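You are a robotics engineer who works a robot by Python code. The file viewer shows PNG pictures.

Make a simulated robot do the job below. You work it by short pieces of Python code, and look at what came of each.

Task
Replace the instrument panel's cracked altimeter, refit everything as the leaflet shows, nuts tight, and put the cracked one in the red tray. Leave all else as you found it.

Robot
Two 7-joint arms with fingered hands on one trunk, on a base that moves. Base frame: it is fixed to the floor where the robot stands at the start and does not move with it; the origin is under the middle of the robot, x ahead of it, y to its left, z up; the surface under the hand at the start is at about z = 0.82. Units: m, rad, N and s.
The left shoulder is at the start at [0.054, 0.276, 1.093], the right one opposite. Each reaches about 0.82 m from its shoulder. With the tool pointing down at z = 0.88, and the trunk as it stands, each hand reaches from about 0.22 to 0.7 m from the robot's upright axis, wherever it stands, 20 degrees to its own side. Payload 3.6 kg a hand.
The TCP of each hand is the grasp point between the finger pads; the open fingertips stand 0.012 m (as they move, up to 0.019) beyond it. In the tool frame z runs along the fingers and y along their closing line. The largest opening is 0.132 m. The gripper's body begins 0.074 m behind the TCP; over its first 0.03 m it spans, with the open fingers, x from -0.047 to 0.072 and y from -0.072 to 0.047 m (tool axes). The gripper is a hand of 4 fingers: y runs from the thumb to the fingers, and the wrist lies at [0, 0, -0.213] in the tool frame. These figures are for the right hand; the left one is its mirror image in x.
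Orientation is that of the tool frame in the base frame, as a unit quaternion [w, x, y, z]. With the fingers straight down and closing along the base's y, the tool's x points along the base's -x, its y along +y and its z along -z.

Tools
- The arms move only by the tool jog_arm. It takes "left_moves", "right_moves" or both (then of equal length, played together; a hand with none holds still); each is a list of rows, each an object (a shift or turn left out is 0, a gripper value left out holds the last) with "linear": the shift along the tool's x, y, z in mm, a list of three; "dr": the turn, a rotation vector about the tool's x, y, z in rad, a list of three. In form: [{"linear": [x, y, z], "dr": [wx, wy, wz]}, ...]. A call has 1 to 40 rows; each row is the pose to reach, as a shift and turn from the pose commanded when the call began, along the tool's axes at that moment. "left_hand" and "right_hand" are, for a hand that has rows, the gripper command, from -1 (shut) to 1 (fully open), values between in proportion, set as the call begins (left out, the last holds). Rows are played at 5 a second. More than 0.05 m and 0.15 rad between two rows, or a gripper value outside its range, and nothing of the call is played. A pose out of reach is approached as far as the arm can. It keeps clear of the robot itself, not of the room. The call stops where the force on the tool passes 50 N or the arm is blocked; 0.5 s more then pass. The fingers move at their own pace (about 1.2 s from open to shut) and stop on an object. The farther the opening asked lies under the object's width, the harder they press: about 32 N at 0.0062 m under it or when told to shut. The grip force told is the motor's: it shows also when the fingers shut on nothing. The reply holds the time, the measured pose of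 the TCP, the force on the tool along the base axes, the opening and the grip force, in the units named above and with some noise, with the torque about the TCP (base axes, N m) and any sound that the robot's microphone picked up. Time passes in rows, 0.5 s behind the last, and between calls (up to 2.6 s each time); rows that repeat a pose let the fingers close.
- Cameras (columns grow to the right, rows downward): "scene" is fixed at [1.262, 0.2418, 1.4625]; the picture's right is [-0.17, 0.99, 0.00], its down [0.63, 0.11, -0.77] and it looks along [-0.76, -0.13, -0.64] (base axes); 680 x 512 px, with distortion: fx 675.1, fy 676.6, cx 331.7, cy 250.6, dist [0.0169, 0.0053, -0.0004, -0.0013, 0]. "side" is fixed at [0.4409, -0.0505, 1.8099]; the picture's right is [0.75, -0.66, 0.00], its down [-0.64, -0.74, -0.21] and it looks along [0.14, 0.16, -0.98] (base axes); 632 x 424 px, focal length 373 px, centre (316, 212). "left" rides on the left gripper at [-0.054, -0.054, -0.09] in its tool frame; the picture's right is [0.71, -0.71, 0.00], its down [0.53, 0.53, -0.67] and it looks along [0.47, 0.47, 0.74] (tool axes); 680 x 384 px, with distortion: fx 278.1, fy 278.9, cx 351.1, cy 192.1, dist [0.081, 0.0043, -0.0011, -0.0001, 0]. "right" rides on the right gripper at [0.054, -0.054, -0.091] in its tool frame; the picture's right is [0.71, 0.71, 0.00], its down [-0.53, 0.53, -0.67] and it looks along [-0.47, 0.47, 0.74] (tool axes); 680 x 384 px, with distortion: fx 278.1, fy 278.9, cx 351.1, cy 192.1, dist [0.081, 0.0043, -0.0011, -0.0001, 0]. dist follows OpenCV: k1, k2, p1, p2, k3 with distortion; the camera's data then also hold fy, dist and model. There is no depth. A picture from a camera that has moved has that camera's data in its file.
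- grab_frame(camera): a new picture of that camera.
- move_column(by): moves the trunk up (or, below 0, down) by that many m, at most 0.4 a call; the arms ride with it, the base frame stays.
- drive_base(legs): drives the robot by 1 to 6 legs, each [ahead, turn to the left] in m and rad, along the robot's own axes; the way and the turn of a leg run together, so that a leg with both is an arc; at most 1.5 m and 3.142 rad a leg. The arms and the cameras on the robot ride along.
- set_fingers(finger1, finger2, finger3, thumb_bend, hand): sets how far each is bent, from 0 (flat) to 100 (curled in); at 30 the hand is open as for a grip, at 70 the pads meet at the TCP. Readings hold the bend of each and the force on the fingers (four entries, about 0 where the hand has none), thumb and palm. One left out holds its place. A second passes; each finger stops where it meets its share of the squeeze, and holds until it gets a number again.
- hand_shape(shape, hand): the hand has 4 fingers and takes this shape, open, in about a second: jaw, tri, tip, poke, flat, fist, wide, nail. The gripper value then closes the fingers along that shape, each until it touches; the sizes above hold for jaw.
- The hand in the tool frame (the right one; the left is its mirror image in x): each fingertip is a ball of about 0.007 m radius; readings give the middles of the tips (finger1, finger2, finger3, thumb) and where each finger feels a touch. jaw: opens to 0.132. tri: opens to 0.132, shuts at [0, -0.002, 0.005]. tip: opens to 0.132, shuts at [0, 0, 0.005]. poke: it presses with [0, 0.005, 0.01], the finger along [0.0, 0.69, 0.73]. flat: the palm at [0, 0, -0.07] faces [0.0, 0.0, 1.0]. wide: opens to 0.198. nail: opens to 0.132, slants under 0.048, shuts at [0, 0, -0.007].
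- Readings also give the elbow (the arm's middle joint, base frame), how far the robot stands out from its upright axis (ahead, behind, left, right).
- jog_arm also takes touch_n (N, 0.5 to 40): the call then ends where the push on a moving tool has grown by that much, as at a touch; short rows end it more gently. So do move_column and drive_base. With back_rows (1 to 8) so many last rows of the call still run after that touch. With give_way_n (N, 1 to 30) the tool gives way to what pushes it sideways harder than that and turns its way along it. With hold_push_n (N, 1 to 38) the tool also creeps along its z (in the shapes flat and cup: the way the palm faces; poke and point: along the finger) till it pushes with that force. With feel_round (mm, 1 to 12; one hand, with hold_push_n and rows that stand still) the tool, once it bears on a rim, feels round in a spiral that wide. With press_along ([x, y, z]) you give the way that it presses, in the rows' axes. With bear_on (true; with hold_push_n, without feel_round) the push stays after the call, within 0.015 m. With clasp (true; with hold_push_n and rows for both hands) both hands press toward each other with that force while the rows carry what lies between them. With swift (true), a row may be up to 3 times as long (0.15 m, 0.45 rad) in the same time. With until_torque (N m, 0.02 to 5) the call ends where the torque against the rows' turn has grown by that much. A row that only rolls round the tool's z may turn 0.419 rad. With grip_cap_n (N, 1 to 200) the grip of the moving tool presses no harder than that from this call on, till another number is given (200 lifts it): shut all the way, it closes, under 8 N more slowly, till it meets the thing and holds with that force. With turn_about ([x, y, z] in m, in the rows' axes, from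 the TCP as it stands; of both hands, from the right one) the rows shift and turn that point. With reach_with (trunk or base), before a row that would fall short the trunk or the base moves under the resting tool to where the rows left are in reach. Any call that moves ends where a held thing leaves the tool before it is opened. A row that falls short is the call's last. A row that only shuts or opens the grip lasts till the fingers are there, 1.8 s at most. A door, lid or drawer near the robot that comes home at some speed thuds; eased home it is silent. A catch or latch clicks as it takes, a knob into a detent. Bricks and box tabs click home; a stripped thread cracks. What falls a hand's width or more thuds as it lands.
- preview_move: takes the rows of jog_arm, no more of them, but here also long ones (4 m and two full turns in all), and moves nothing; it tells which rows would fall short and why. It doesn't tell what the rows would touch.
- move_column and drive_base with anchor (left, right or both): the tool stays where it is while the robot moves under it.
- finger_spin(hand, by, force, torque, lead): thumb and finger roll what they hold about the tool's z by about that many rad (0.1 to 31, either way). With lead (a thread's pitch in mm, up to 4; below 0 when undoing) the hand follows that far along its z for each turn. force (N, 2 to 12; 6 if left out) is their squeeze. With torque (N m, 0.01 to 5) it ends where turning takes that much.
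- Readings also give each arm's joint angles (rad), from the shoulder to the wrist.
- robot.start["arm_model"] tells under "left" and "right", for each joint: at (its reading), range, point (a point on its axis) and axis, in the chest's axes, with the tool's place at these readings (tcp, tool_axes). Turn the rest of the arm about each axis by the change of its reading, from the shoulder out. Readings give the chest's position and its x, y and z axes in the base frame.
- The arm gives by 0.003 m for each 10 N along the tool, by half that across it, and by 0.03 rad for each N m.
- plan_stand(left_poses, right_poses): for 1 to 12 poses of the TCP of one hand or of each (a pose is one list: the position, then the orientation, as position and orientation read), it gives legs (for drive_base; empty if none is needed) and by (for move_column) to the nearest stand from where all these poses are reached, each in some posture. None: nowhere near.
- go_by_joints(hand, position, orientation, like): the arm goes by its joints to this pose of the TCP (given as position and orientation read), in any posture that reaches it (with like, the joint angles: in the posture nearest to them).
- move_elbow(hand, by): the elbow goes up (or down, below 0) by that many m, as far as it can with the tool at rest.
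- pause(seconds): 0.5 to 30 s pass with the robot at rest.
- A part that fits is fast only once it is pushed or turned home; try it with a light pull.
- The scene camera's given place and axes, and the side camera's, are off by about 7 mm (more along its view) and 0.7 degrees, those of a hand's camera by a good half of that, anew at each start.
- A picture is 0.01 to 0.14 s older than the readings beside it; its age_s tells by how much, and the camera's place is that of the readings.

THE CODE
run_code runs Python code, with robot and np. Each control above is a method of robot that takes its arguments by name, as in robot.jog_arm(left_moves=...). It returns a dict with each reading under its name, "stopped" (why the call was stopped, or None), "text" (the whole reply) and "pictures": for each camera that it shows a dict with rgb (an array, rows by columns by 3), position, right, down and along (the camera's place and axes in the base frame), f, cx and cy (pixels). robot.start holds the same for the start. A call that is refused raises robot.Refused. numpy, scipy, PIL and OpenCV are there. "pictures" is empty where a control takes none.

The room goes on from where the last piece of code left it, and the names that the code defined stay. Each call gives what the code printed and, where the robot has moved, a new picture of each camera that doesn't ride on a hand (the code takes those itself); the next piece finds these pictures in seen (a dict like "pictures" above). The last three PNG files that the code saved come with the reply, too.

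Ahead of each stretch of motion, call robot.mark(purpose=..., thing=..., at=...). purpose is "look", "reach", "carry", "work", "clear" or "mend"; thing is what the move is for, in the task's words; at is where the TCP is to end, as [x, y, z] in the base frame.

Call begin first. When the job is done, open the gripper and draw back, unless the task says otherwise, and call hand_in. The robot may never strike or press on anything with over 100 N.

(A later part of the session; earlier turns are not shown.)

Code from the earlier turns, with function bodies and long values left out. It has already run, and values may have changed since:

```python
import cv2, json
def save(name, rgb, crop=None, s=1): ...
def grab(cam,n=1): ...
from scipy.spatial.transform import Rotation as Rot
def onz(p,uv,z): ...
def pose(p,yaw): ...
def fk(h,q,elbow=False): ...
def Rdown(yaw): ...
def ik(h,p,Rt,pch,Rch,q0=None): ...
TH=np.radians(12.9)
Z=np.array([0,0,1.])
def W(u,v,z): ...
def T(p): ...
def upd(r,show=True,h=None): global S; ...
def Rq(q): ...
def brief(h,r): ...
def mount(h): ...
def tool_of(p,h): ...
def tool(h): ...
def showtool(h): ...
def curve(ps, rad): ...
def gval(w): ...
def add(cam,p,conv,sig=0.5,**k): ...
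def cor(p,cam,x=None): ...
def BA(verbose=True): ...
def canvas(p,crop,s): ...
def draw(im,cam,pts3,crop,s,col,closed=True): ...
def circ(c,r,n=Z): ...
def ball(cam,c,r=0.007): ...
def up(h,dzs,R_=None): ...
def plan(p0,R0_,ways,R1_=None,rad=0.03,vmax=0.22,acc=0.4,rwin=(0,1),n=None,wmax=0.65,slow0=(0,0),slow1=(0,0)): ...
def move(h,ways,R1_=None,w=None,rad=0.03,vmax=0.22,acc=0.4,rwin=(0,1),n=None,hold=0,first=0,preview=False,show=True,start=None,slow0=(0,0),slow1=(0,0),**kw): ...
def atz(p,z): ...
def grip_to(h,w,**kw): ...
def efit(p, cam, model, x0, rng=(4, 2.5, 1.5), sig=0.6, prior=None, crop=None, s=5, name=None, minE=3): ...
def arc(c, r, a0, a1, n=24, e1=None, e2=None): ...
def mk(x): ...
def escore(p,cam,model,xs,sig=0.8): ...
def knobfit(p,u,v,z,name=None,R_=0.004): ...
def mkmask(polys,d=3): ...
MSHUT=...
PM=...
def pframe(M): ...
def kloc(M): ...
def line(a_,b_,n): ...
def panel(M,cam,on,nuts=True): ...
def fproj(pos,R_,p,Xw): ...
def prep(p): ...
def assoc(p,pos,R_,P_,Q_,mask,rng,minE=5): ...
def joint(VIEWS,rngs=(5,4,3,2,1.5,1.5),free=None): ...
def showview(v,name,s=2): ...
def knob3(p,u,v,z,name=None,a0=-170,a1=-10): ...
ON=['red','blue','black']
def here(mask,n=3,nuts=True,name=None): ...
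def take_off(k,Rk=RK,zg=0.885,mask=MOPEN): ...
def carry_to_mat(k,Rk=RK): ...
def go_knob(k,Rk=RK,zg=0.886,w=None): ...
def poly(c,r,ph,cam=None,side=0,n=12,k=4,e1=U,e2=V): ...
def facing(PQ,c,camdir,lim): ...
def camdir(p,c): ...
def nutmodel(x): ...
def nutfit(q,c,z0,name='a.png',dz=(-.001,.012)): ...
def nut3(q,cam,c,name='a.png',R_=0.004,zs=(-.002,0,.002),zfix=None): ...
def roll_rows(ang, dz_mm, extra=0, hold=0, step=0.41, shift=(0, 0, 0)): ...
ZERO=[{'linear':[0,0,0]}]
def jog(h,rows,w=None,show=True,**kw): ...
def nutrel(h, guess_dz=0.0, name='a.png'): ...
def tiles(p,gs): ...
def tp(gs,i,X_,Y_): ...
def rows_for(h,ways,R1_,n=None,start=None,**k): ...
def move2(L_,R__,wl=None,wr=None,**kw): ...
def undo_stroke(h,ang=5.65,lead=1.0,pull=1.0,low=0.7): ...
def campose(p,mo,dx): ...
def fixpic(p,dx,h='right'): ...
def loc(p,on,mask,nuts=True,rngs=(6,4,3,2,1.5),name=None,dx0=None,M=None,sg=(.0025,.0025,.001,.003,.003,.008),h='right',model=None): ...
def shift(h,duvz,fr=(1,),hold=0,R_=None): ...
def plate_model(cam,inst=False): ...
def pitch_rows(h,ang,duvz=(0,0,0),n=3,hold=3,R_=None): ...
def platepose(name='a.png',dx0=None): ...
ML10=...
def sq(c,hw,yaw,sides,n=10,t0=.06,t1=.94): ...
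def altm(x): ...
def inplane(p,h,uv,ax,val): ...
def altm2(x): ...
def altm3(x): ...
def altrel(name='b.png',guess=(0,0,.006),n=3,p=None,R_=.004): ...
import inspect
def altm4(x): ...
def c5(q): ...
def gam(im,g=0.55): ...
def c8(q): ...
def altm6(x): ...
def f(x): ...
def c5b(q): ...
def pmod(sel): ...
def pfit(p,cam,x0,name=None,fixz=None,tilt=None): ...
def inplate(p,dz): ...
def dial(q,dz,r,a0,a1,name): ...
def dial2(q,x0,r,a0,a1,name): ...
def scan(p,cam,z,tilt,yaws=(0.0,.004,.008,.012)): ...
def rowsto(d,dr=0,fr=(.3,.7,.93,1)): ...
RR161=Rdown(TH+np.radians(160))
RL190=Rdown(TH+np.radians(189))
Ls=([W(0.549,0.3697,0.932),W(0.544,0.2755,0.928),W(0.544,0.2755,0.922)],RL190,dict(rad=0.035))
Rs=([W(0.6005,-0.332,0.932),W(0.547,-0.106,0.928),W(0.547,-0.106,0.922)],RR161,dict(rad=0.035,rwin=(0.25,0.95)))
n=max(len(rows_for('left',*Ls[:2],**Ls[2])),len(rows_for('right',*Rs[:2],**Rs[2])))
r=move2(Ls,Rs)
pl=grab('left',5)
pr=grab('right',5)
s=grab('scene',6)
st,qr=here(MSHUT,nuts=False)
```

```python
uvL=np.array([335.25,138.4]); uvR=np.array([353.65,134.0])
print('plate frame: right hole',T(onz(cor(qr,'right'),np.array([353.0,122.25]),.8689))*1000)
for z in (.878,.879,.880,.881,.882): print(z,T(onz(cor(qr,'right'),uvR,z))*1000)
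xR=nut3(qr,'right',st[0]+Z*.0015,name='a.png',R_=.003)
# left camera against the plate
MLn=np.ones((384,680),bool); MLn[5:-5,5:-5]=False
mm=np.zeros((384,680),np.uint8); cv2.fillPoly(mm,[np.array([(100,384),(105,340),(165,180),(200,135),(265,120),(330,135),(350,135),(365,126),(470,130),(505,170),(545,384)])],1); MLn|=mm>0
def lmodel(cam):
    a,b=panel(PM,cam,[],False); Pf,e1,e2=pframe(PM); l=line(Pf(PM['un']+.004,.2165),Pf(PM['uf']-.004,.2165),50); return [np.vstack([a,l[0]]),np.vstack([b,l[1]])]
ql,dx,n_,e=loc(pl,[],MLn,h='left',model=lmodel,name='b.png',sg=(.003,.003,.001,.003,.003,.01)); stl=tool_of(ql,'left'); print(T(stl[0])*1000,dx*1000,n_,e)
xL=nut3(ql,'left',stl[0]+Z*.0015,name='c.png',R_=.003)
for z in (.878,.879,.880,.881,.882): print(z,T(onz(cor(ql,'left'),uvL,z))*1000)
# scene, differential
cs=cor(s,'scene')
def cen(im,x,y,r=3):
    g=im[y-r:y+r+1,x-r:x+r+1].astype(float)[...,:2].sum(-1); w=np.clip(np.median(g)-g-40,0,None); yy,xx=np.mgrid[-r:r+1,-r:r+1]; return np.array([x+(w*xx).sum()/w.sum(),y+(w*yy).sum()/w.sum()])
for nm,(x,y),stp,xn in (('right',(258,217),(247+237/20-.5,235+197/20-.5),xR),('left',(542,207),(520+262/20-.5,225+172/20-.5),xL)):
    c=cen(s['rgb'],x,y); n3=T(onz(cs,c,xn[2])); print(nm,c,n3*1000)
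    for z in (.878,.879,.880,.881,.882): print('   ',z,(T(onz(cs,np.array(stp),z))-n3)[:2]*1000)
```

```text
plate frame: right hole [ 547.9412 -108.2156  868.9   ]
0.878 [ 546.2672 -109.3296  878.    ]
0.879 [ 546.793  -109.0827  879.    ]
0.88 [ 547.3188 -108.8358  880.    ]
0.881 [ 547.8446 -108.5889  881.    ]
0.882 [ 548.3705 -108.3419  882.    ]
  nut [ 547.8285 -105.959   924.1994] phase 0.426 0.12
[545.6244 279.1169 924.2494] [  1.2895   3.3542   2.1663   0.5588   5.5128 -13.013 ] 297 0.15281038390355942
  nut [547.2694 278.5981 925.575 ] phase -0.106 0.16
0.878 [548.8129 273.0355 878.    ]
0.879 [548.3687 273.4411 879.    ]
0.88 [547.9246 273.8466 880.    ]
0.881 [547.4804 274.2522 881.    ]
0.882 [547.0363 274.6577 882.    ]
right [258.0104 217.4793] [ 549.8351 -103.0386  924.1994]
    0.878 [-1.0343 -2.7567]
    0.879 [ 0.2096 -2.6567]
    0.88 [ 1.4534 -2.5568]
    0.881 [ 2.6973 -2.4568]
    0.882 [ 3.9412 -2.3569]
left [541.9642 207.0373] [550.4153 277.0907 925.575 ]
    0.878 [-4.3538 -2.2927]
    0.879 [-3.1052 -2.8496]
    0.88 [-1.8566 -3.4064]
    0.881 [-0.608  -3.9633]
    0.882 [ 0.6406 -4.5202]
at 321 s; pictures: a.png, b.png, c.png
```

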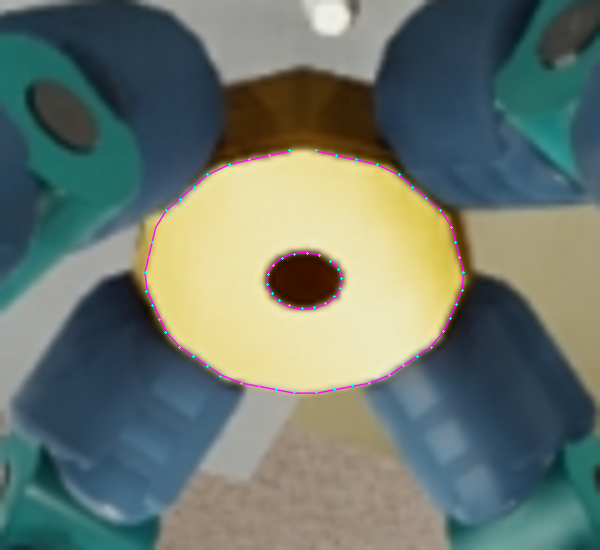

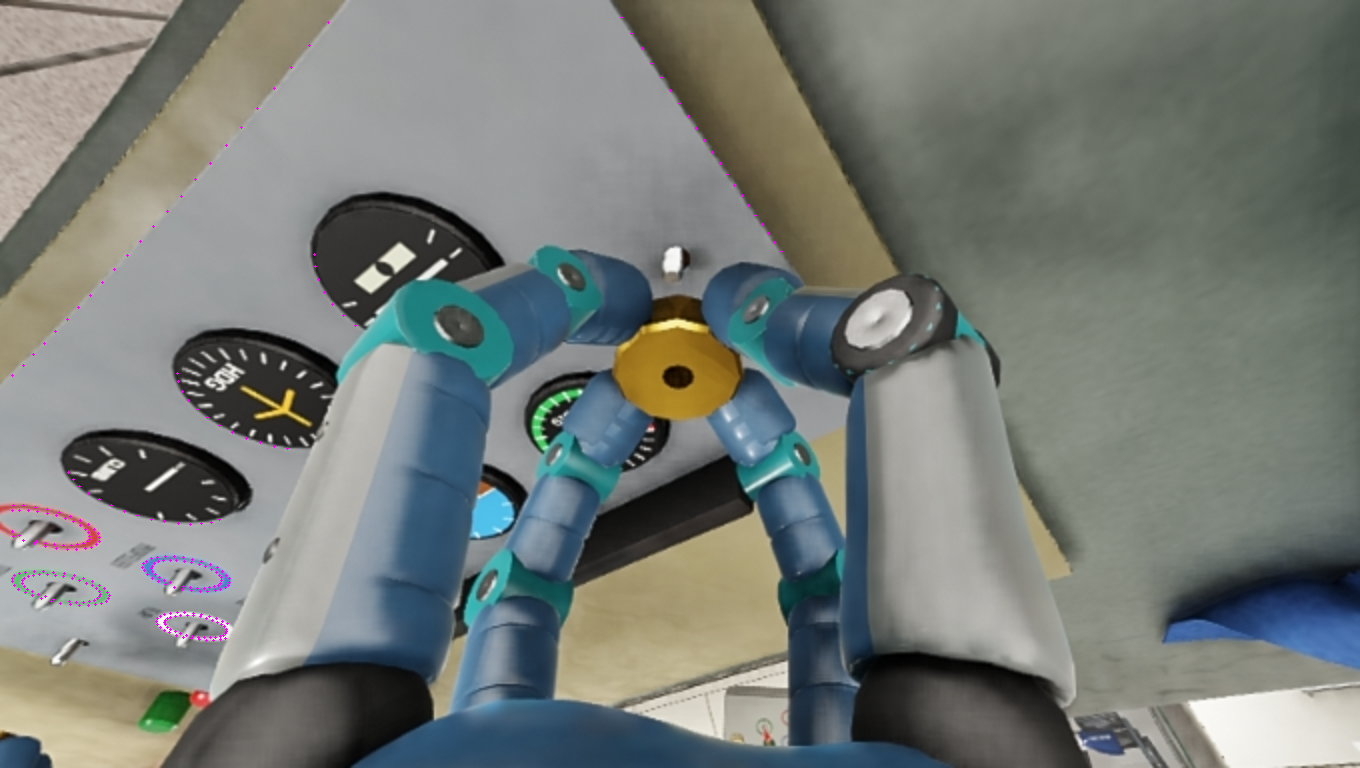

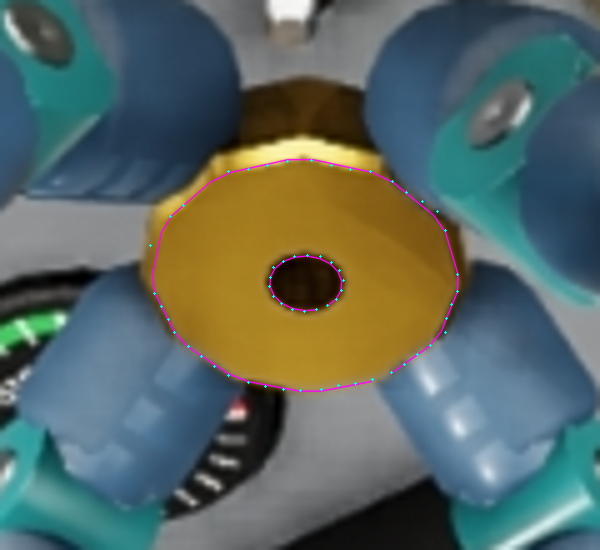

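```python
zs={}
for h in ('left','right'):
    Rs_=Rot.from_matrix(np.array([tool(h)[1] for _ in range(4)])).mean().as_matrix(); zs[h]=Rs_; print(h,T(Rs_[:,2]))
print(T(stl[1][:,2]),T(st[1][:,2]))
def lev(h,Rm):
    rv=np.cross(Rm[:,2],-Z); return Rm.T@rv
def align_rows(h,duv,dz,fr):
    Rm=zs[h]; rv=lev(h,Rm)
    return [{'linear':[float(x) for x in Rm.T@W(duv[0]*a,duv[1]*a,dz*b)],'dr':[float(x) for x in rv*a]} for a,b in fr]
fr=((.35,.1),(.8,.35),(1,.65),(1,.88),(1,1),(1,1))
r=upd(robot.jog_arm(left_moves=align_rows('left',(0.0,-4.15),-26.0,fr),right_moves=align_rows('right',(-1.0,-3.0),-27.0,fr)),True,'left'); brief('right',r)
pl2=grab('left',5); pr2=grab('right',5); s=grab('scene',8)
st2,qr2=here(MSHUT,nuts=False); xR2=nut3(qr2,'right',st2[0]+Z*.0017,name='a.png',R_=.002)
cs=cor(s,'scene')
save('c.png',np.hstack([s['rgb'][215:265,235:285],s['rgb'][205:255,510:560]]),crop=(0,0,100,50),s=14)
save('a.png',pl2['rgb']); save('b.png',pr2['rgb'])
```

```text
left [ 0.0009 -0.0038 -1.    ]
right [-0.0017 -0.0032 -1.    ]
[-0.0046 -0.0033 -1.    ] [-0.0029 -0.0034 -1.    ]
t=322.5 stop=None uvz=[0.5456 0.2728 0.8947] rot=[-0.004  0.006 -2.986] F=[0.1, -0.1, -0.2] M=[0.03, -0.04, -0.02] w=0.023 gf=14.6 ff=[14.6, 13.5, 14.5, 0.1, 13.6, 0.0] ["left joints allow a turn about the tool's z of: [5.76, -0.175]", "right joints allow a turn about the tool's z of: [5.76, -0.175]"]
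t=322.5 stop=None uvz=[ 0.5462 -0.1092  0.8965] rot=[-0.005 -0.003  2.794] F=[-0.3, 0.4, -1.1] M=[-0.03, -0.04, 0.02] w=0.0246 gf=10.6 ff=[10.4, 9.6, 10.2, 0.1, 8.3, 0.0] ["left joints allow a turn about the tool's z of: [5.76, -0.175]", "right joints allow a turn about the tool's z of: [5.76, -0.175]"]
  located [ 548.6201 -107.9176  894.9074] rot [-0.0056 -0.001   2.8215] dx [ 1.8064  2.8326 -1.2457 -4.167  -1.82   25.1388] 117 0.33
  nut [ 549.0872 -107.4325  896.3832] phase -0.069 0.12
at 323 s; pictures: scene, side, c.png, a.png, b.png
```

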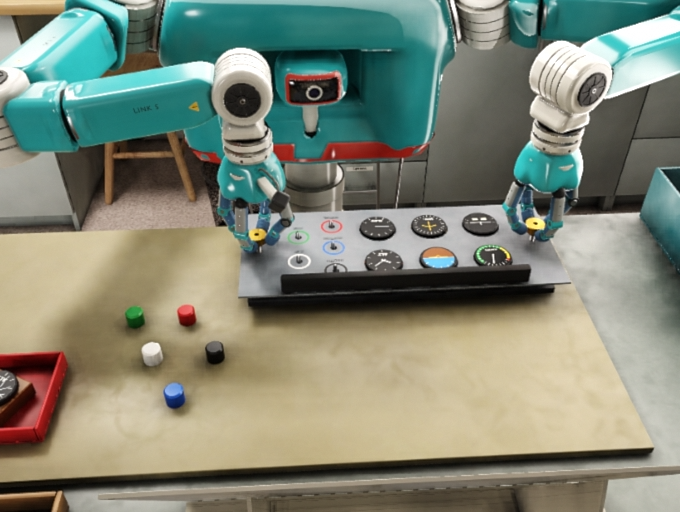

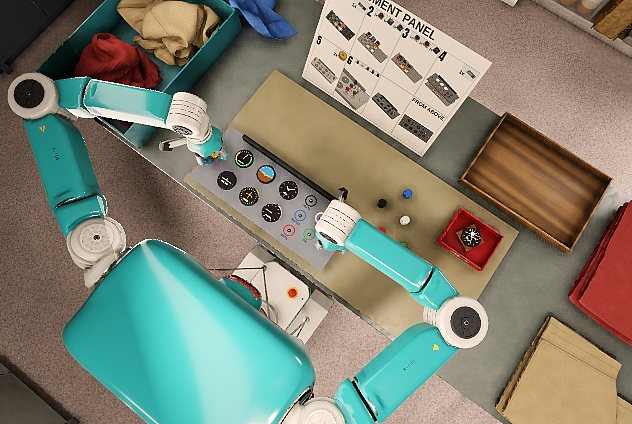

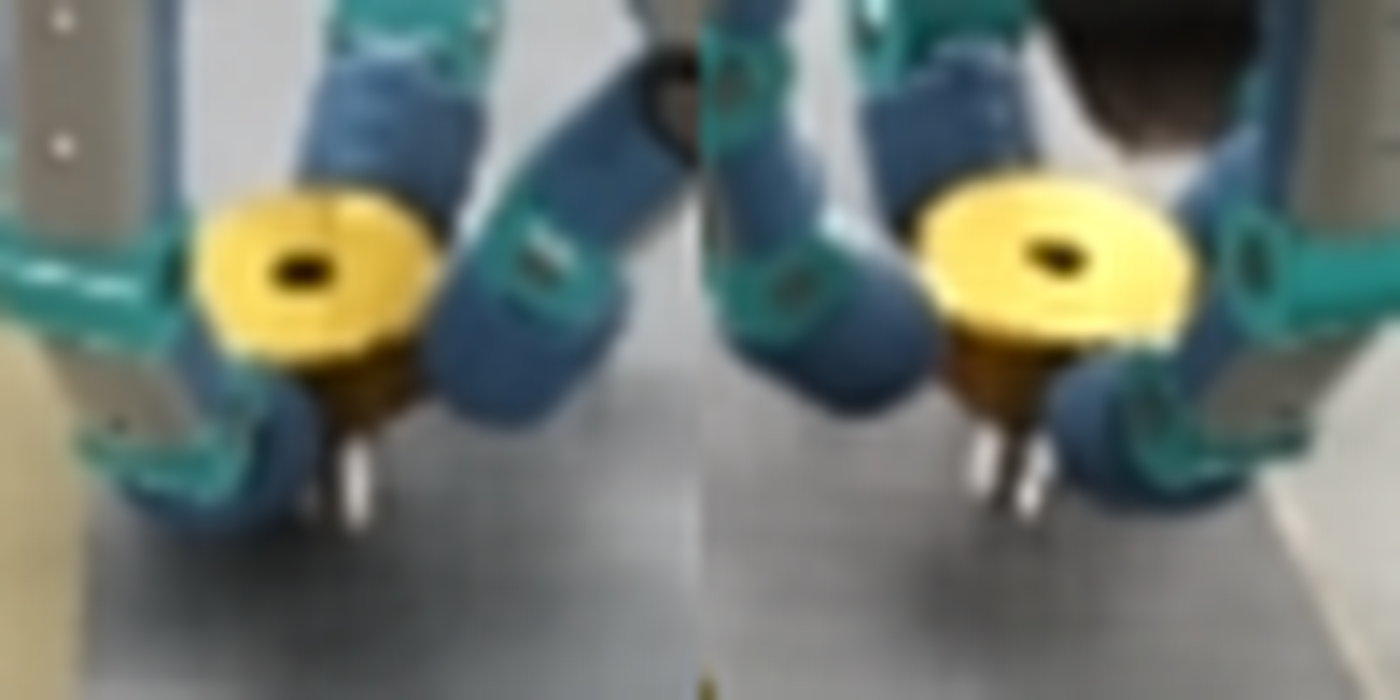

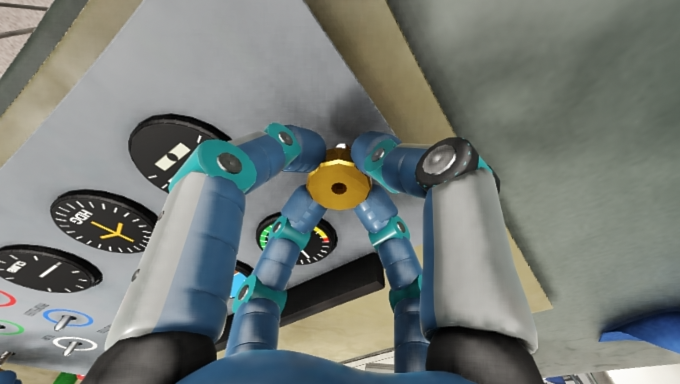

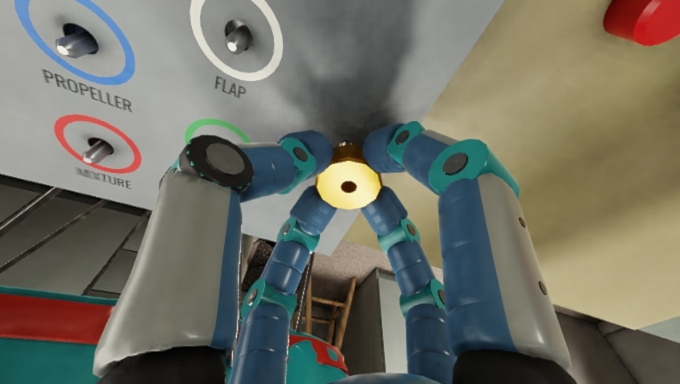

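```python
def locbest(p,h,mask,model=None,base=(0,0,0,0,0,0),nuts=False,sg=(.0025,.0025,.001,.003,.003,.008),name=None):
    best=None
    for du,dv in ((0,0),(.0015,0),(-.0015,0),(0,.0015),(0,-.0015)):
        d0=np.array(base,float)+np.array([du,dv,0,0,0,0])
        o=loc(p,ON,mask,nuts=nuts,h=h,model=model,dx0=d0,sg=sg,rngs=(4,3,2,1.5))
        sc=o[2]/(1+o[3]*4)
        if best is None or sc>best[0]: best=(sc,o)
    q,dx,n_,e=best[1]
    if name: loc(p,ON,mask,nuts=nuts,h=h,model=model,dx0=dx,sg=sg,rngs=(1.5,),name=name)
    st=tool_of(q,h); print('  located',h,T(st[0])*1000,'zaxis',T(st[1][:,2]),'dx',dx*1000,n_,round(e,2)); return st,q
DXR=(.0015,-.0015,-.0003,0,0,-.005)
st2,qr2=locbest(pr2,'right',MSHUT,base=DXR,name='a.png'); xR2=nut3(qr2,'right',st2[0]+Z*.0017,name=None,R_=.002)
stl2,ql2=locbest(pl2,'left',MLn,model=lmodel,base=(.0013,.002,.001,0,0.002,-.01),sg=(.003,.003,.001,.003,.003,.01),name='b.png'); xL2=nut3(ql2,'left',stl2[0]+Z*.0013,name=None,R_=.002)
for nm,(x,y),stp,dzn in (('right',(256,234),(247+237/20-.5,235+197/20-.5),.0187),('left',(535,223),(520+262/20-.5,225+172/20-.5),.018)):
    c=cen(s['rgb'],x,y)
    for dz in (dzn-.001,dzn,dzn+.001): print(nm,c,dz,(T(onz(cs,np.array(stp),.8795))-T(onz(cs,c,.8795+dz)))[:2]*1000)
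save('c.png',np.hstack([pl2['rgb'][130:215,300:385],pr2['rgb'][130:215,305:390]]),crop=(0,0,170,85),s=8)
```

```text
located right [ 546.904  -110.3579  895.6599] zaxis [ 0.0009  0.0021 -1.    ] dx [ 1.2853 -1.9091 -0.6047 -1.1856  1.2174 -5.2017] 187 0.12
  nut [ 547.3939 -109.8835  897.1454] phase 0.429 0.11
  located left [546.0578 273.0753 897.1005] zaxis [-0.0048  0.0038 -1.    ] dx [  0.4073   2.3204   1.3536  -0.2092   2.8841 -10.2955] 207 0.14
  nut [547.9159 272.3563 898.0768] phase 0.407 0.15
right [256.2854 233.9571] 0.0177 [0.368  1.5563]
right [256.2854 233.9571] 0.0187 [-0.9158  1.4504]
right [256.2854 233.9571] 0.019700000000000002 [-2.1997  1.3445]
left [535.0445 222.9578] 0.016999999999999998 [ 0.7891 -0.3548]
left [535.0445 222.9578] 0.018 [-0.4987  0.2196]
left [535.0445 222.9578] 0.019 [-1.7866  0.794 ]
at 323 s; pictures: a.png, b.png, c.png
```

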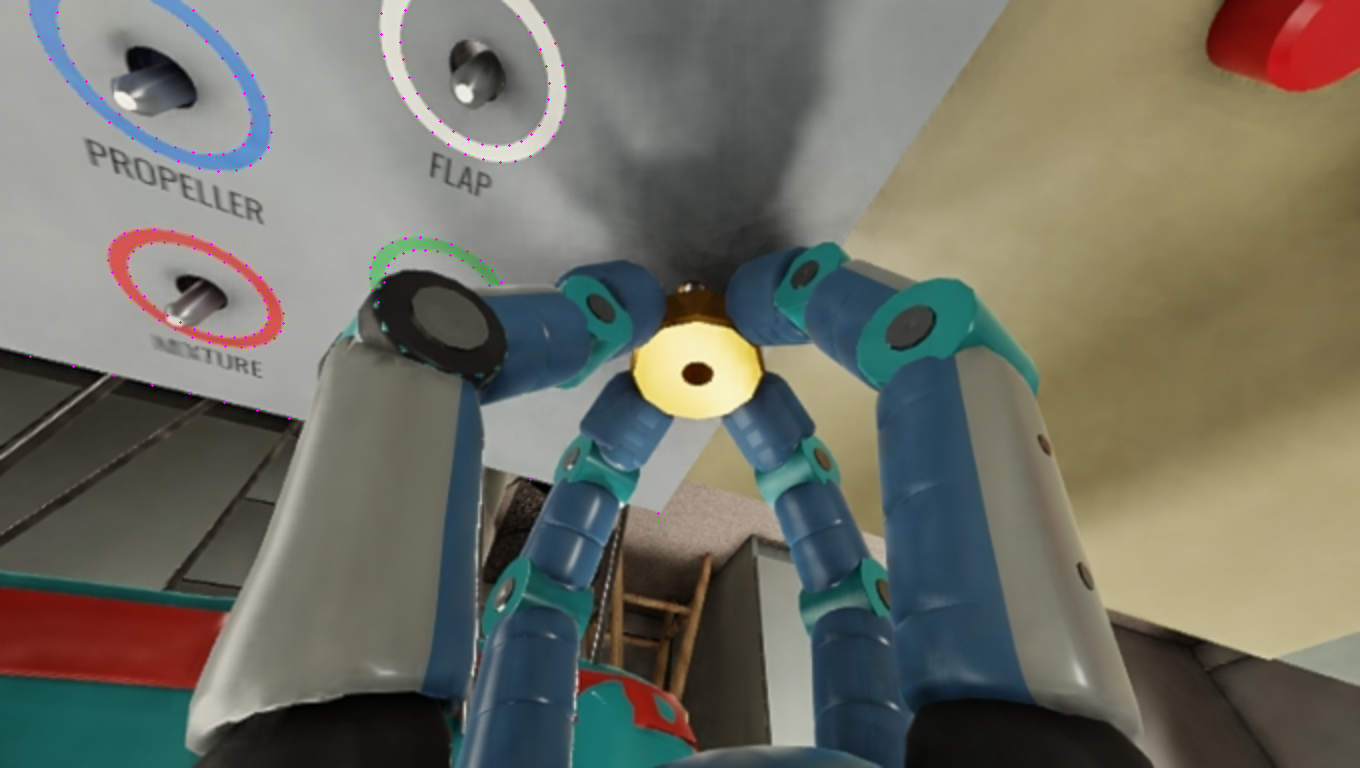

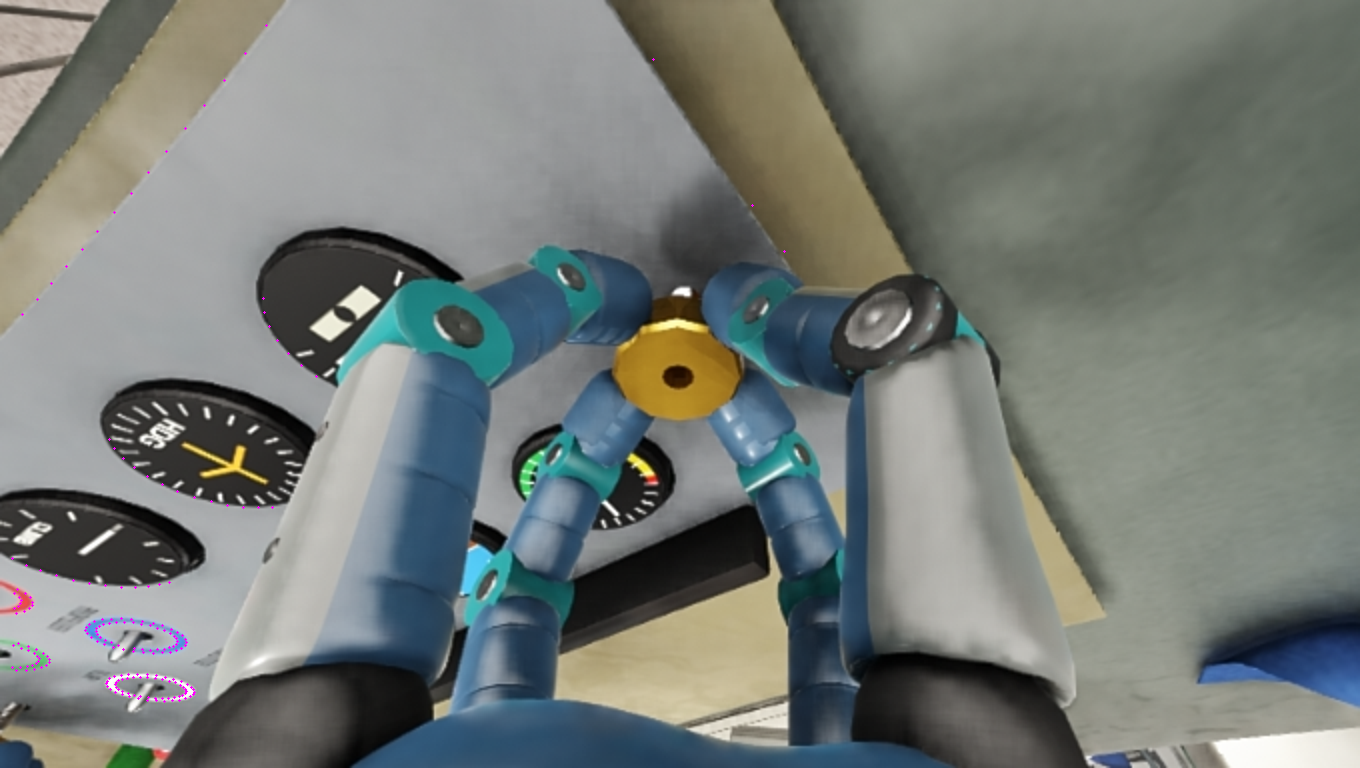

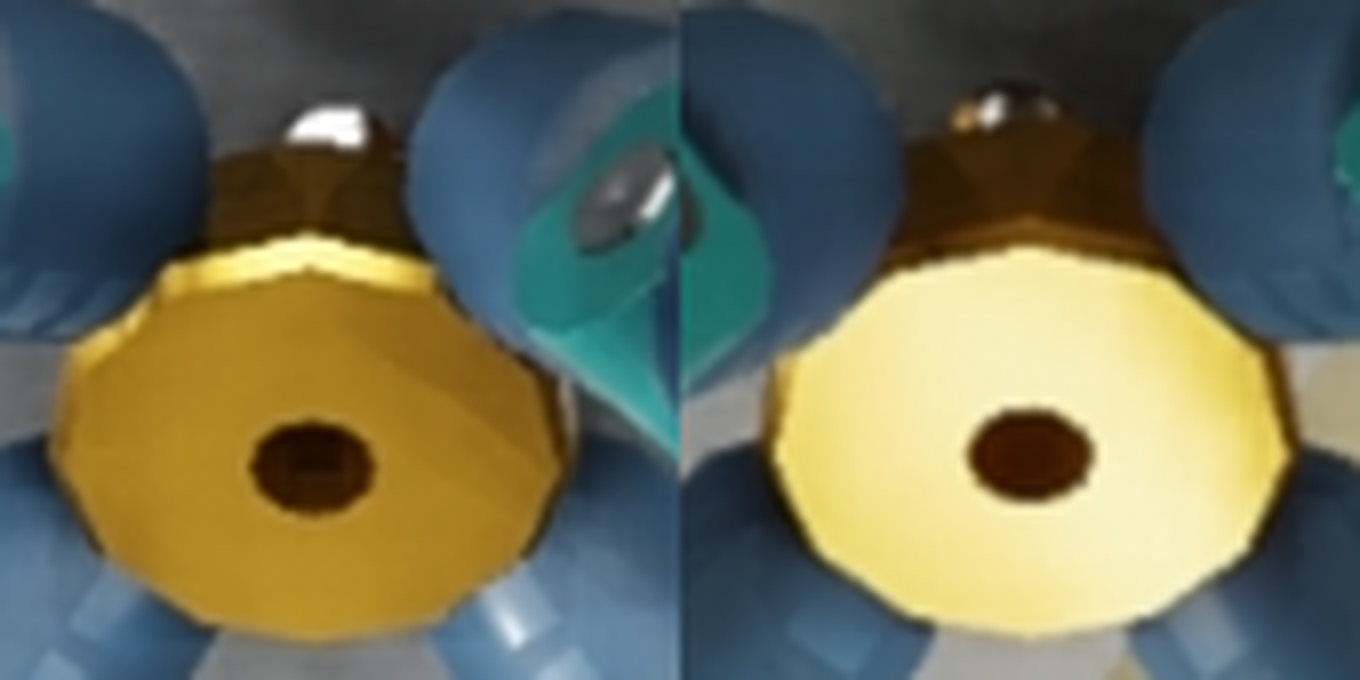

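```python
def rel_on(p,h,uv,dz):
    pt,Rt=tool_of(p,h); x=nut3(p,h,pt+Z*.0014,name=None,R_=.002); return (T(onz(cor(p,h),np.array(uv),x[2]-dz))-x[:3])[:2]*1000
for dz1 in (.0545,.0555):
  for dd in (.0258,.0268):
    a=rel_on(pl,'left',(320+345/20-.5,115+160/20-.5),dz1); b=rel_on(pl2,'left',(300+335/8-.5,130+107/8-.5),dz1-dd); c=rel_on(pl,'left',uvL,dz1-.0108)
    print(dz1,dd,'stud rel now',c+b-a)
```

```text
nut [547.1076 275.9654 923.7575] phase -0.096 0.15
  nut [548.2062 270.7169 896.975 ] phase 0.414 0.14
  nut [547.1076 275.9654 923.7575] phase -0.096 0.15
0.0545 0.0258 stud rel now [-0.4957  0.6116]
  nut [547.1076 275.9654 923.7575] phase -0.096 0.15
  nut [548.2062 270.7169 896.975 ] phase 0.414 0.14
  nut [547.1076 275.9654 923.7575] phase -0.096 0.15
0.0545 0.0268 stud rel now [-0.9779  0.9962]
  nut [547.1076 275.9654 923.7575] phase -0.096 0.15
  nut [548.2062 270.7169 896.975 ] phase 0.414 0.14
  nut [547.1076 275.9654 923.7575] phase -0.096 0.15
0.0555 0.0258 stud rel now [0.0393 0.1787]
  nut [547.1076 275.9654 923.7575] phase -0.096 0.15
  nut [548.2062 270.7169 896.975 ] phase 0.414 0.14
  nut [547.1076 275.9654 923.7575] phase -0.096 0.15
0.0555 0.0268 stud rel now [-0.4429  0.5634]
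at 323 s; pictures: none, as the robot has not moved
```

```python
def seqrows(h,seq,Rm=None):
    Rm=tool(h)[1] if Rm is None else Rm
    return [{'linear':[float(x) for x in Rm.T@W(*q)]} for q in seq]
zsq=(0,-1.2,-2.8,-4.4,-6,-7.5,-9,-10.5,-11.5)
r=upd(robot.jog_arm(left_moves=seqrows('left',[(-.3,.6,z) for z in zsq]),right_moves=seqrows('right',[(-.2,1.3,z) for z in zsq]),touch_n=3),True,'left'); brief('right',r)
for h in ('left','right'):
    d,x=nutrel(h,guess_dz=.0015,name='a.png' if h=='left' else 'b.png'); print(h,d)
s=grab('scene',6); save('c.png',np.hstack([s['rgb'][215:265,235:285],s['rgb'][205:255,510:560]]),crop=(0,0,100,50),s=14)
```

```text
t=324.5 stop=stopped in row 7 (right hand): the force on the tool changed by as much as was asked; the commanded pose now lies on the row's line, as far along as the tool got uvz=[0.5447 0.2711 0.8884] rot=[-0.004  0.006 -2.986] F=[1.9, 2.0, -0.5] M=[-0.01, -0.01, 0.0] w=0.0227 gf=14.9 ff=[14.2, 13.2, 15.2, 0.0, 13.6, 0.1] ["left joints allow a turn about the tool's z of: [5.76, 0.0]", "right joints allow a turn about the tool's z of: [5.76, -0.175]", "stopped in row 7 (right hand): the force on the tool changed by as much as was asked; the commanded pose now lies on the row's line, as far along as the tool got"]
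t=324.5 stop=stopped in row 7 (right hand): the force on the tool changed by as much as was asked; the commanded pose now lies on the row's line, as far along as the tool got uvz=[ 0.5469 -0.1082  0.889 ] rot=[-0.003 -0.003  2.794] F=[-1.6, -1.3, -0.5] M=[-0.02, 0.0, 0.01] w=0.0246 gf=12.9 ff=[11.7, 11.9, 12.1, 0.0, 10.5, 0.0] ["left joints allow a turn about the tool's z of: [5.76, 0.0]", "right joints allow a turn about the tool's z of: [5.76, -0.175]", "stopped in row 7 (right hand): the force on the tool changed by as much as was asked; the commanded pose now lies on the row's line, as far along as the tool got"]
  nut [546.8937 271.3736 890.4321] phase -0.104 0.13
left [ 1.5031  0.6102 -1.4905]
  nut [ 545.6037 -107.8904  890.2438] phase -0.084 0.11
right [ 0.2043 -0.607  -1.8018]
at 324 s; pictures: scene, side, a.png, b.png, c.png
```

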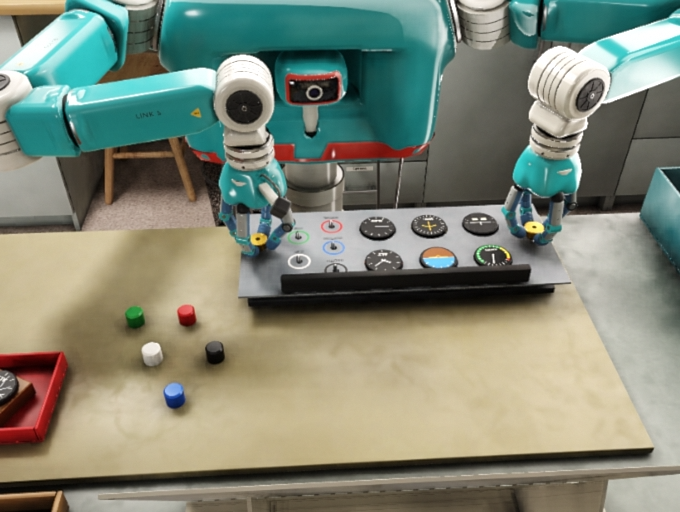

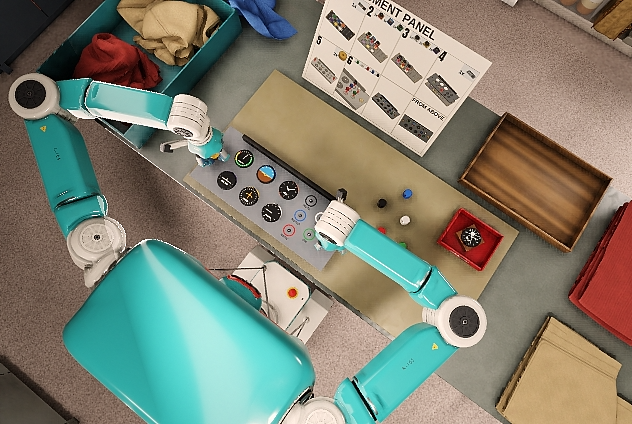

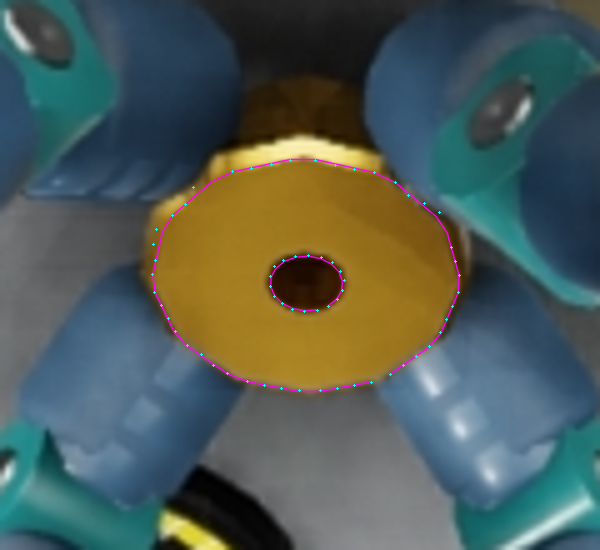

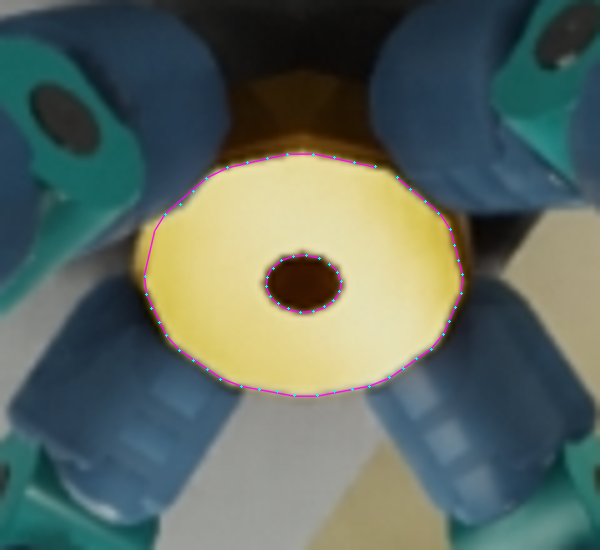

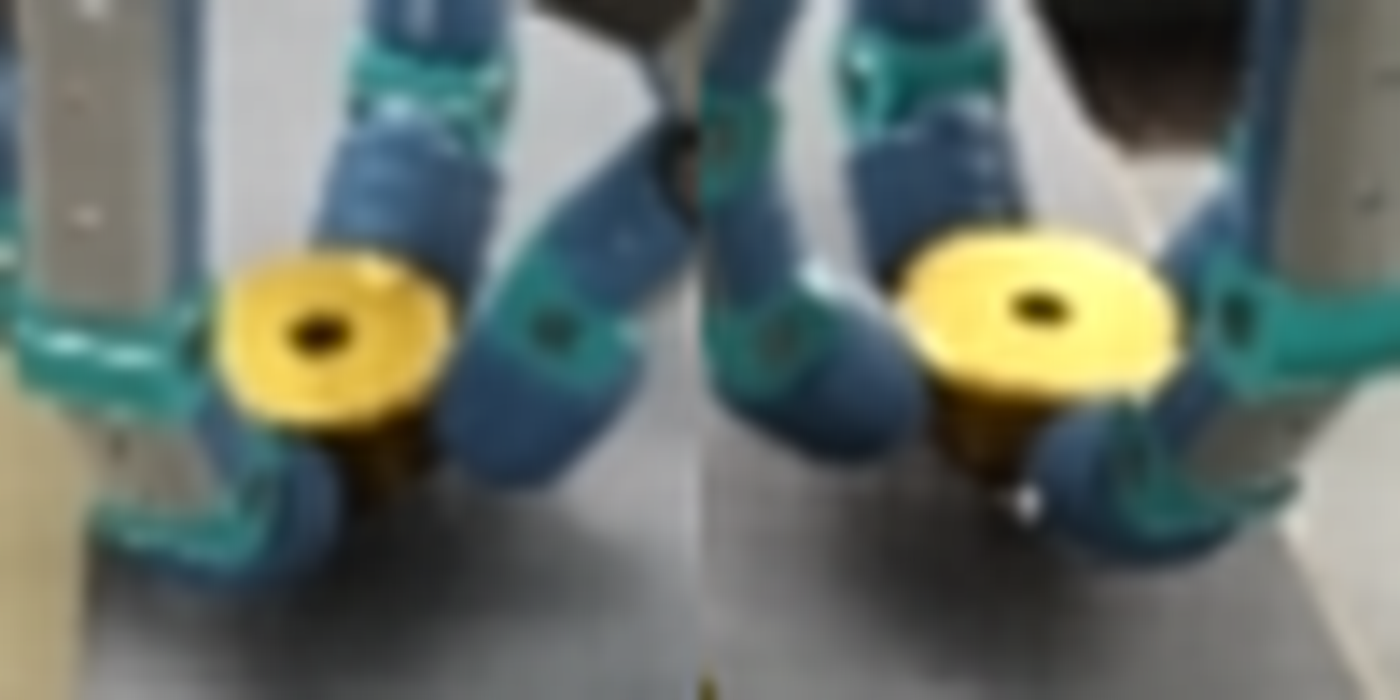

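```python
robot.mark(purpose='work',thing='screw both nuts down',at=[float(x) for x in W(0.547,-0.108,0.883)])
r=upd(robot.jog_arm(left_moves=seqrows('left',[(.35,.25,z) for z in (-.8,-1.6,-2.2,-2.2,-2.2,-2.2)]),right_moves=seqrows('right',[(-.3,-.15,z) for z in (-.8,-1.6,-2.2,-2.2,-2.2,-2.2)])),True,'left'); brief('right',r)
def mf(r,h): 
    m=r.get(h+'_mean force'); return None if m is None else np.round(T(np.array(m)),2)
for h in ('left','right'):
    d,x=nutrel(h,guess_dz=.0015,name='a.png' if h=='left' else 'b.png'); print(h,d,mf(r,h),r[h+'_fingertips'])
```

```text
t=325.9 stop=None uvz=[0.5444 0.2723 0.8868] rot=[-0.004  0.006 -2.986] F=[-0.6, -0.2, 1.3] M=[0.0, 0.01, 0.0] w=0.023 gf=15.1 ff=[15.0, 13.5, 14.9, 0.1, 13.6, 0.0] ["left joints allow a turn about the tool's z of: [5.76, -0.175]", "right joints allow a turn about the tool's z of: [5.76, -0.175]"]
t=325.9 stop=None uvz=[ 0.5466 -0.1082  0.8885] rot=[-0.005 -0.006  2.794] F=[0.7, -0.7, 4.1] M=[0.04, 0.02, -0.03] w=0.0239 gf=15.4 ff=[14.2, 13.7, 14.3, 0.0, 12.6, 0.0] ["left joints allow a turn about the tool's z of: [5.76, -0.175]", "right joints allow a turn about the tool's z of: [5.76, -0.175]"]
  nut [546.8063 270.8781 888.6059] phase 0.414 0.14
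left [ 1.436   0.6722 -1.5865] [-0.12 -0.01  1.52] [[-0.0169, 0.0, 0.0046], [0.0001, 0.0178, 0.005], [0.0185, 0.0002, 0.0053], [0.0004, -0.0176, 0.0054]]
  nut [ 546.8276 -107.1545  887.9743] phase -0.087 0.11
right [ 0.3877 -0.6114 -2.2559] [-0.21 -1.05  3.53] [[0.0173, -0.0003, 0.0046], [0.0002, 0.0175, 0.0048], [-0.0166, -0.0001, 0.0046], [-0.0003, -0.0176, 0.0044]]
at 326 s; pictures: scene, side, a.png, b.png
```

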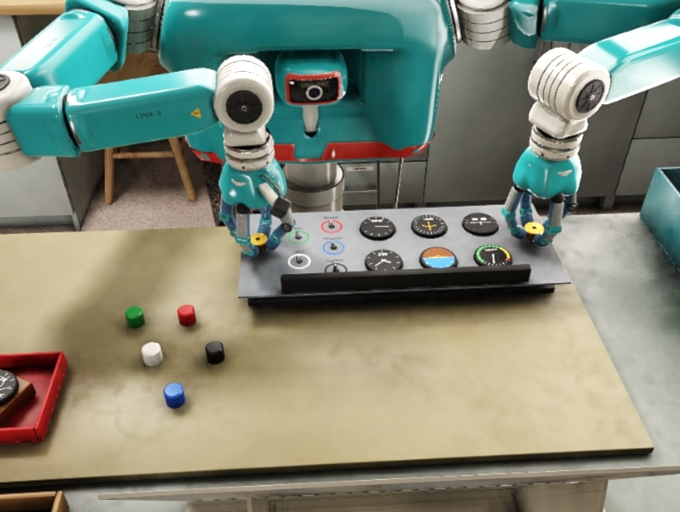

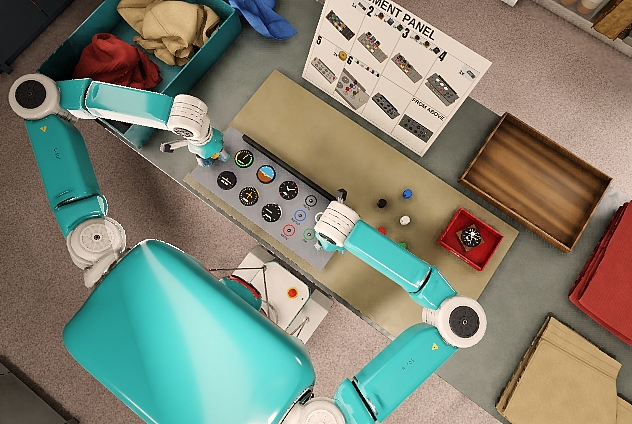

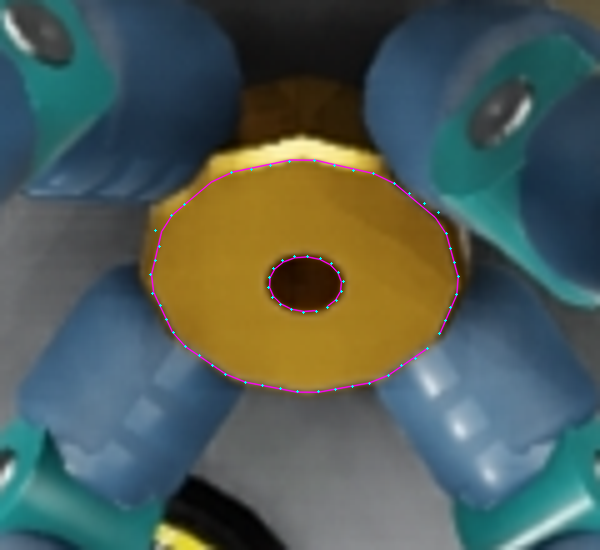

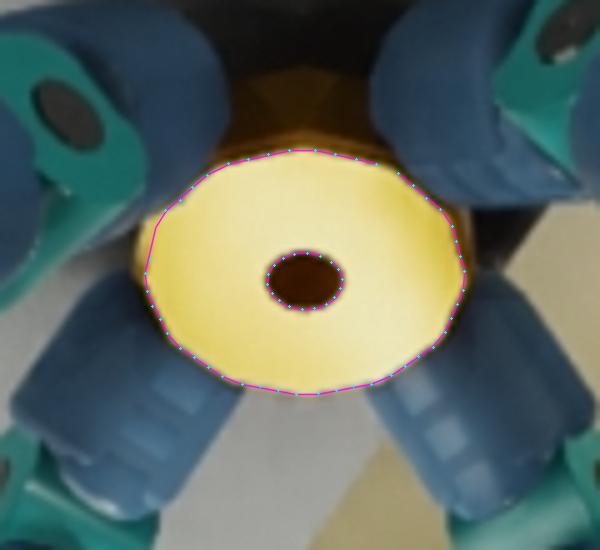

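```python
def screw_rows(ang,dz_mm,c=(0,0),push=0,hold=0,step=0.41):
    N=int(np.ceil(abs(ang)/step))+1; w=np.ones(N); w[0]=w[-1]=0.5; f=np.cumsum(w)/w.sum(); c=np.array(c,float); rows=[]
    for t in f:
        a=ang*t; Rz=np.array([[np.cos(a),-np.sin(a)],[np.sin(a),np.cos(a)]]); d=c-Rz@c
        rows.append({'linear':[float(d[0]),float(d[1]),float(dz_mm*t+push*min(1,t*5))],'dr':[0,0,float(a)]})
    return rows+[rows[-1]]*hold
ANG=5.6
r=upd(robot.jog_arm(left_moves=screw_rows(ANG,ANG/6.283,(1.15,.4),push=.4,hold=3),right_moves=screw_rows(ANG,ANG/6.283,(.35,-.35),hold=3),until_torque=0.2),True,'left'); brief('right',r)
for h in ('left','right'):
    d,x=nutrel(h,guess_dz=.0015,name='a.png' if h=='left' else 'b.png'); print(h,d,mf(r,h),r[h+'_joint angles'][6])
print([l for l in r['text'].split('\n') if 'sound' in l or 'heard' in l])
```

```text
t=330.0 stop=None uvz=[0.5444 0.2714 0.8869] rot=[-0.     0.003 -2.299] F=[-1.1, 0.9, 1.3] M=[-0.02, 0.0, 0.05] w=0.0231 gf=15.4 ff=[15.0, 13.3, 15.1, 0.0, 14.2, 0.1] ["left joints allow a turn about the tool's z of: [0.175, -5.76]", "right joints allow a turn about the tool's z of: [0.175, -5.76]"]
t=330.0 stop=None uvz=[ 0.5469 -0.1085  0.8862] rot=[ 0.012 -0.004 -2.809] F=[-1.6, -3.2, 4.8] M=[-0.01, 0.02, 0.0] w=0.0239 gf=14.4 ff=[13.5, 14.7, 15.0, 0.0, 13.0, 0.1] ["left joints allow a turn about the tool's z of: [0.175, -5.76]", "right joints allow a turn about the tool's z of: [0.175, -5.76]"]
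  nut [547.9974 272.463  887.9411] phase 0.055 0.13
left [ 1.4533  0.5989 -1.7197] [-1.36  0.6   1.48] -2.74
  nut [ 544.5119 -108.7521  889.1619] phase 0.075 0.1
right [ 0.1293 -0.4434 -2.3812] [-1.51 -2.7   4.19] 2.862
[]
at 330 s; pictures: scene, side, a.png, b.png
```

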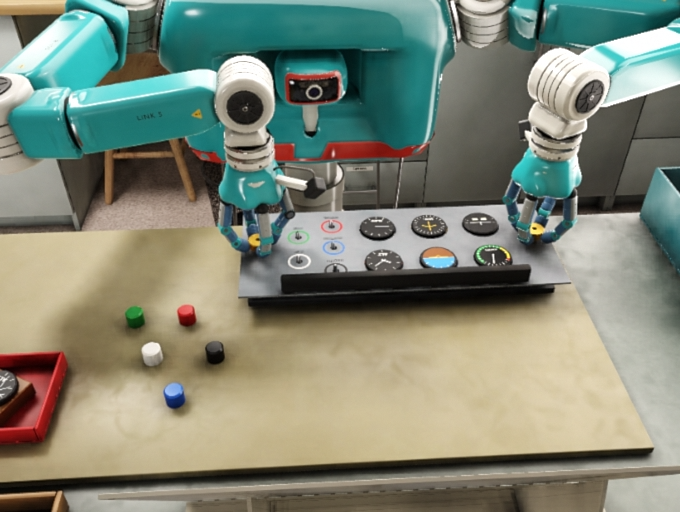

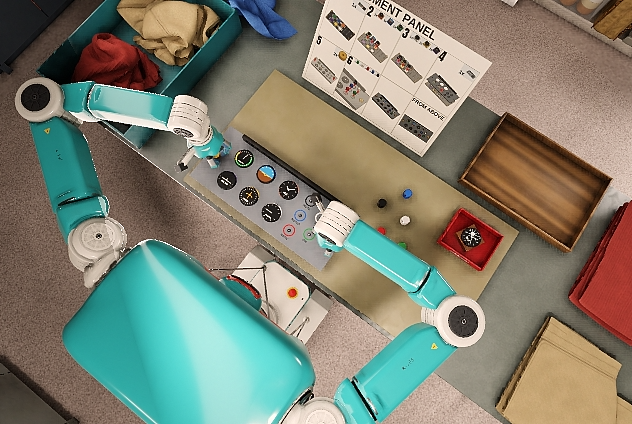

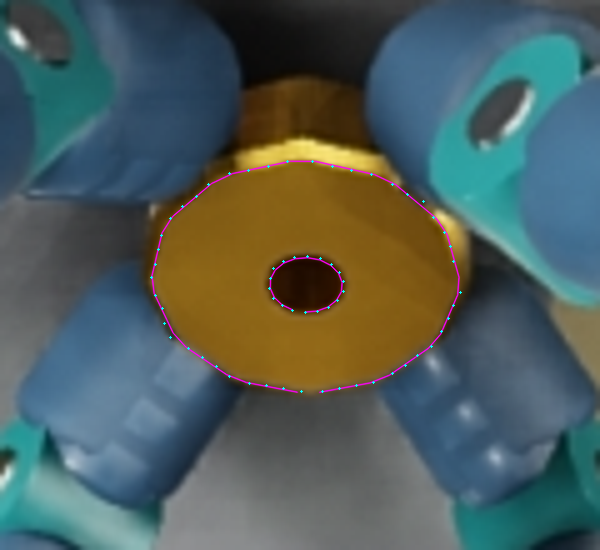

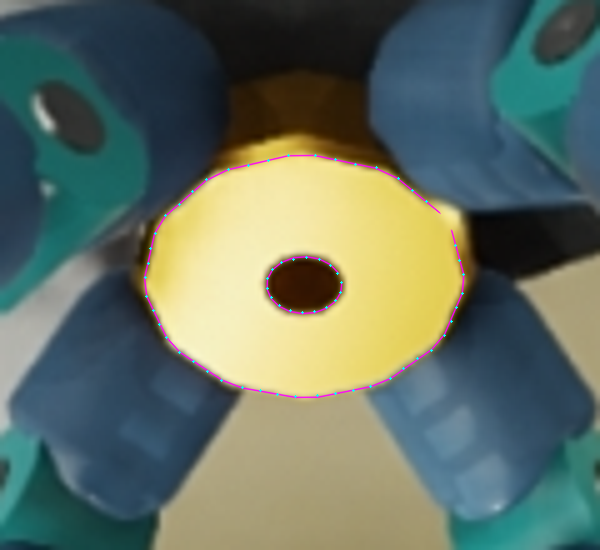

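```python
BIAS={'left':np.array([.4,.3]),'right':np.array([0,-.3])}
def both(rl,rr,wl=None,wr=None,show=True,**kw):
    a=dict(left_moves=rl,right_moves=rr)
    if wl is not None: a['left_hand']=gval(wl)
    if wr is not None: a['right_hand']=gval(wr)
    r=upd(robot.jog_arm(**a,**kw),False,'left')
    if show:
        for h in ('left','right'):
            print(' ',h,'t',r['t'],'uvz',np.round(T(np.array(r[h+'_position']))*1000,1),'F',r[h+'_wrist_force'],'meanF',mf(r,h),'M',r[h+'_wrist_torque'],'w',r[h+'_grip_width'],'gf',r[h+'_grip_force'],'q7',r[h+'_joint angles'][6])
        print('  stopped:',r['stopped'],[k for k in r if 'sound' in k or 'heard' in k])
    return r
def windback(ang=ANG):
    rows=ZERO+screw_rows(-ang,0)
    r=both(rows,rows,0.038,0.038); assert r['stopped'] is None
    D={}
    for h in ('left','right'):
        d,x=nutrel(h,guess_dz=.0015,name='a.png' if h=='left' else 'b.png'); print('  ',h,'nut in tool',d); D[h]=d
    return D
def offs(rows,sh): return [{'linear':[float(a+b) for a,b in zip(q['linear'],sh)],'dr':q.get('dr',[0,0,0])} for q in rows]
def stroke(D,ang=ANG,tq=0.15,hold=3):
    R_={}
    for h in ('left','right'):
        sh=np.r_[D[h][:2]-BIAS[h],D[h][2]+1.0]; R_[h]=offs([{'linear':[0,0,0]}]*3+screw_rows(ang,ang/6.283,hold=hold),sh)
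    r=both(R_['left'],R_['right'],0,0,until_torque=tq)
    for h in ('left','right'):
        d,x=nutrel(h,guess_dz=.001,name='a.png' if h=='left' else 'b.png'); print('  ',h,'nut in tool',d)
    return r
print(ZERO,gval(0))
D=windback()
```

```text
[{'linear': [0, 0, 0]}] -1.0
  left t 335.3 uvz [544.5 272.  884.5] F [1.1, 1.2, -0.1] meanF None M [-0.04, -0.01, 0.0] w 0.0389 gf 0.1 q7 2.862
  right t 335.3 uvz [ 546.4 -108.4  885.2] F [-0.2, 0.3, 0.3] meanF None M [-0.01, -0.02, -0.01] w 0.0392 gf 0.1 q7 -2.74
  stopped: None []
  nut [548.1042 271.5697 888.5453] phase 0.064 0.12
   left nut in tool [ 1.6162  0.5312 -3.3935]
  nut [ 545.6906 -106.6783  889.7696] phase 0.571 0.1
   right nut in tool [ 0.0857 -0.2177 -3.2945]
at 335 s; pictures: scene, side, a.png, b.png
```

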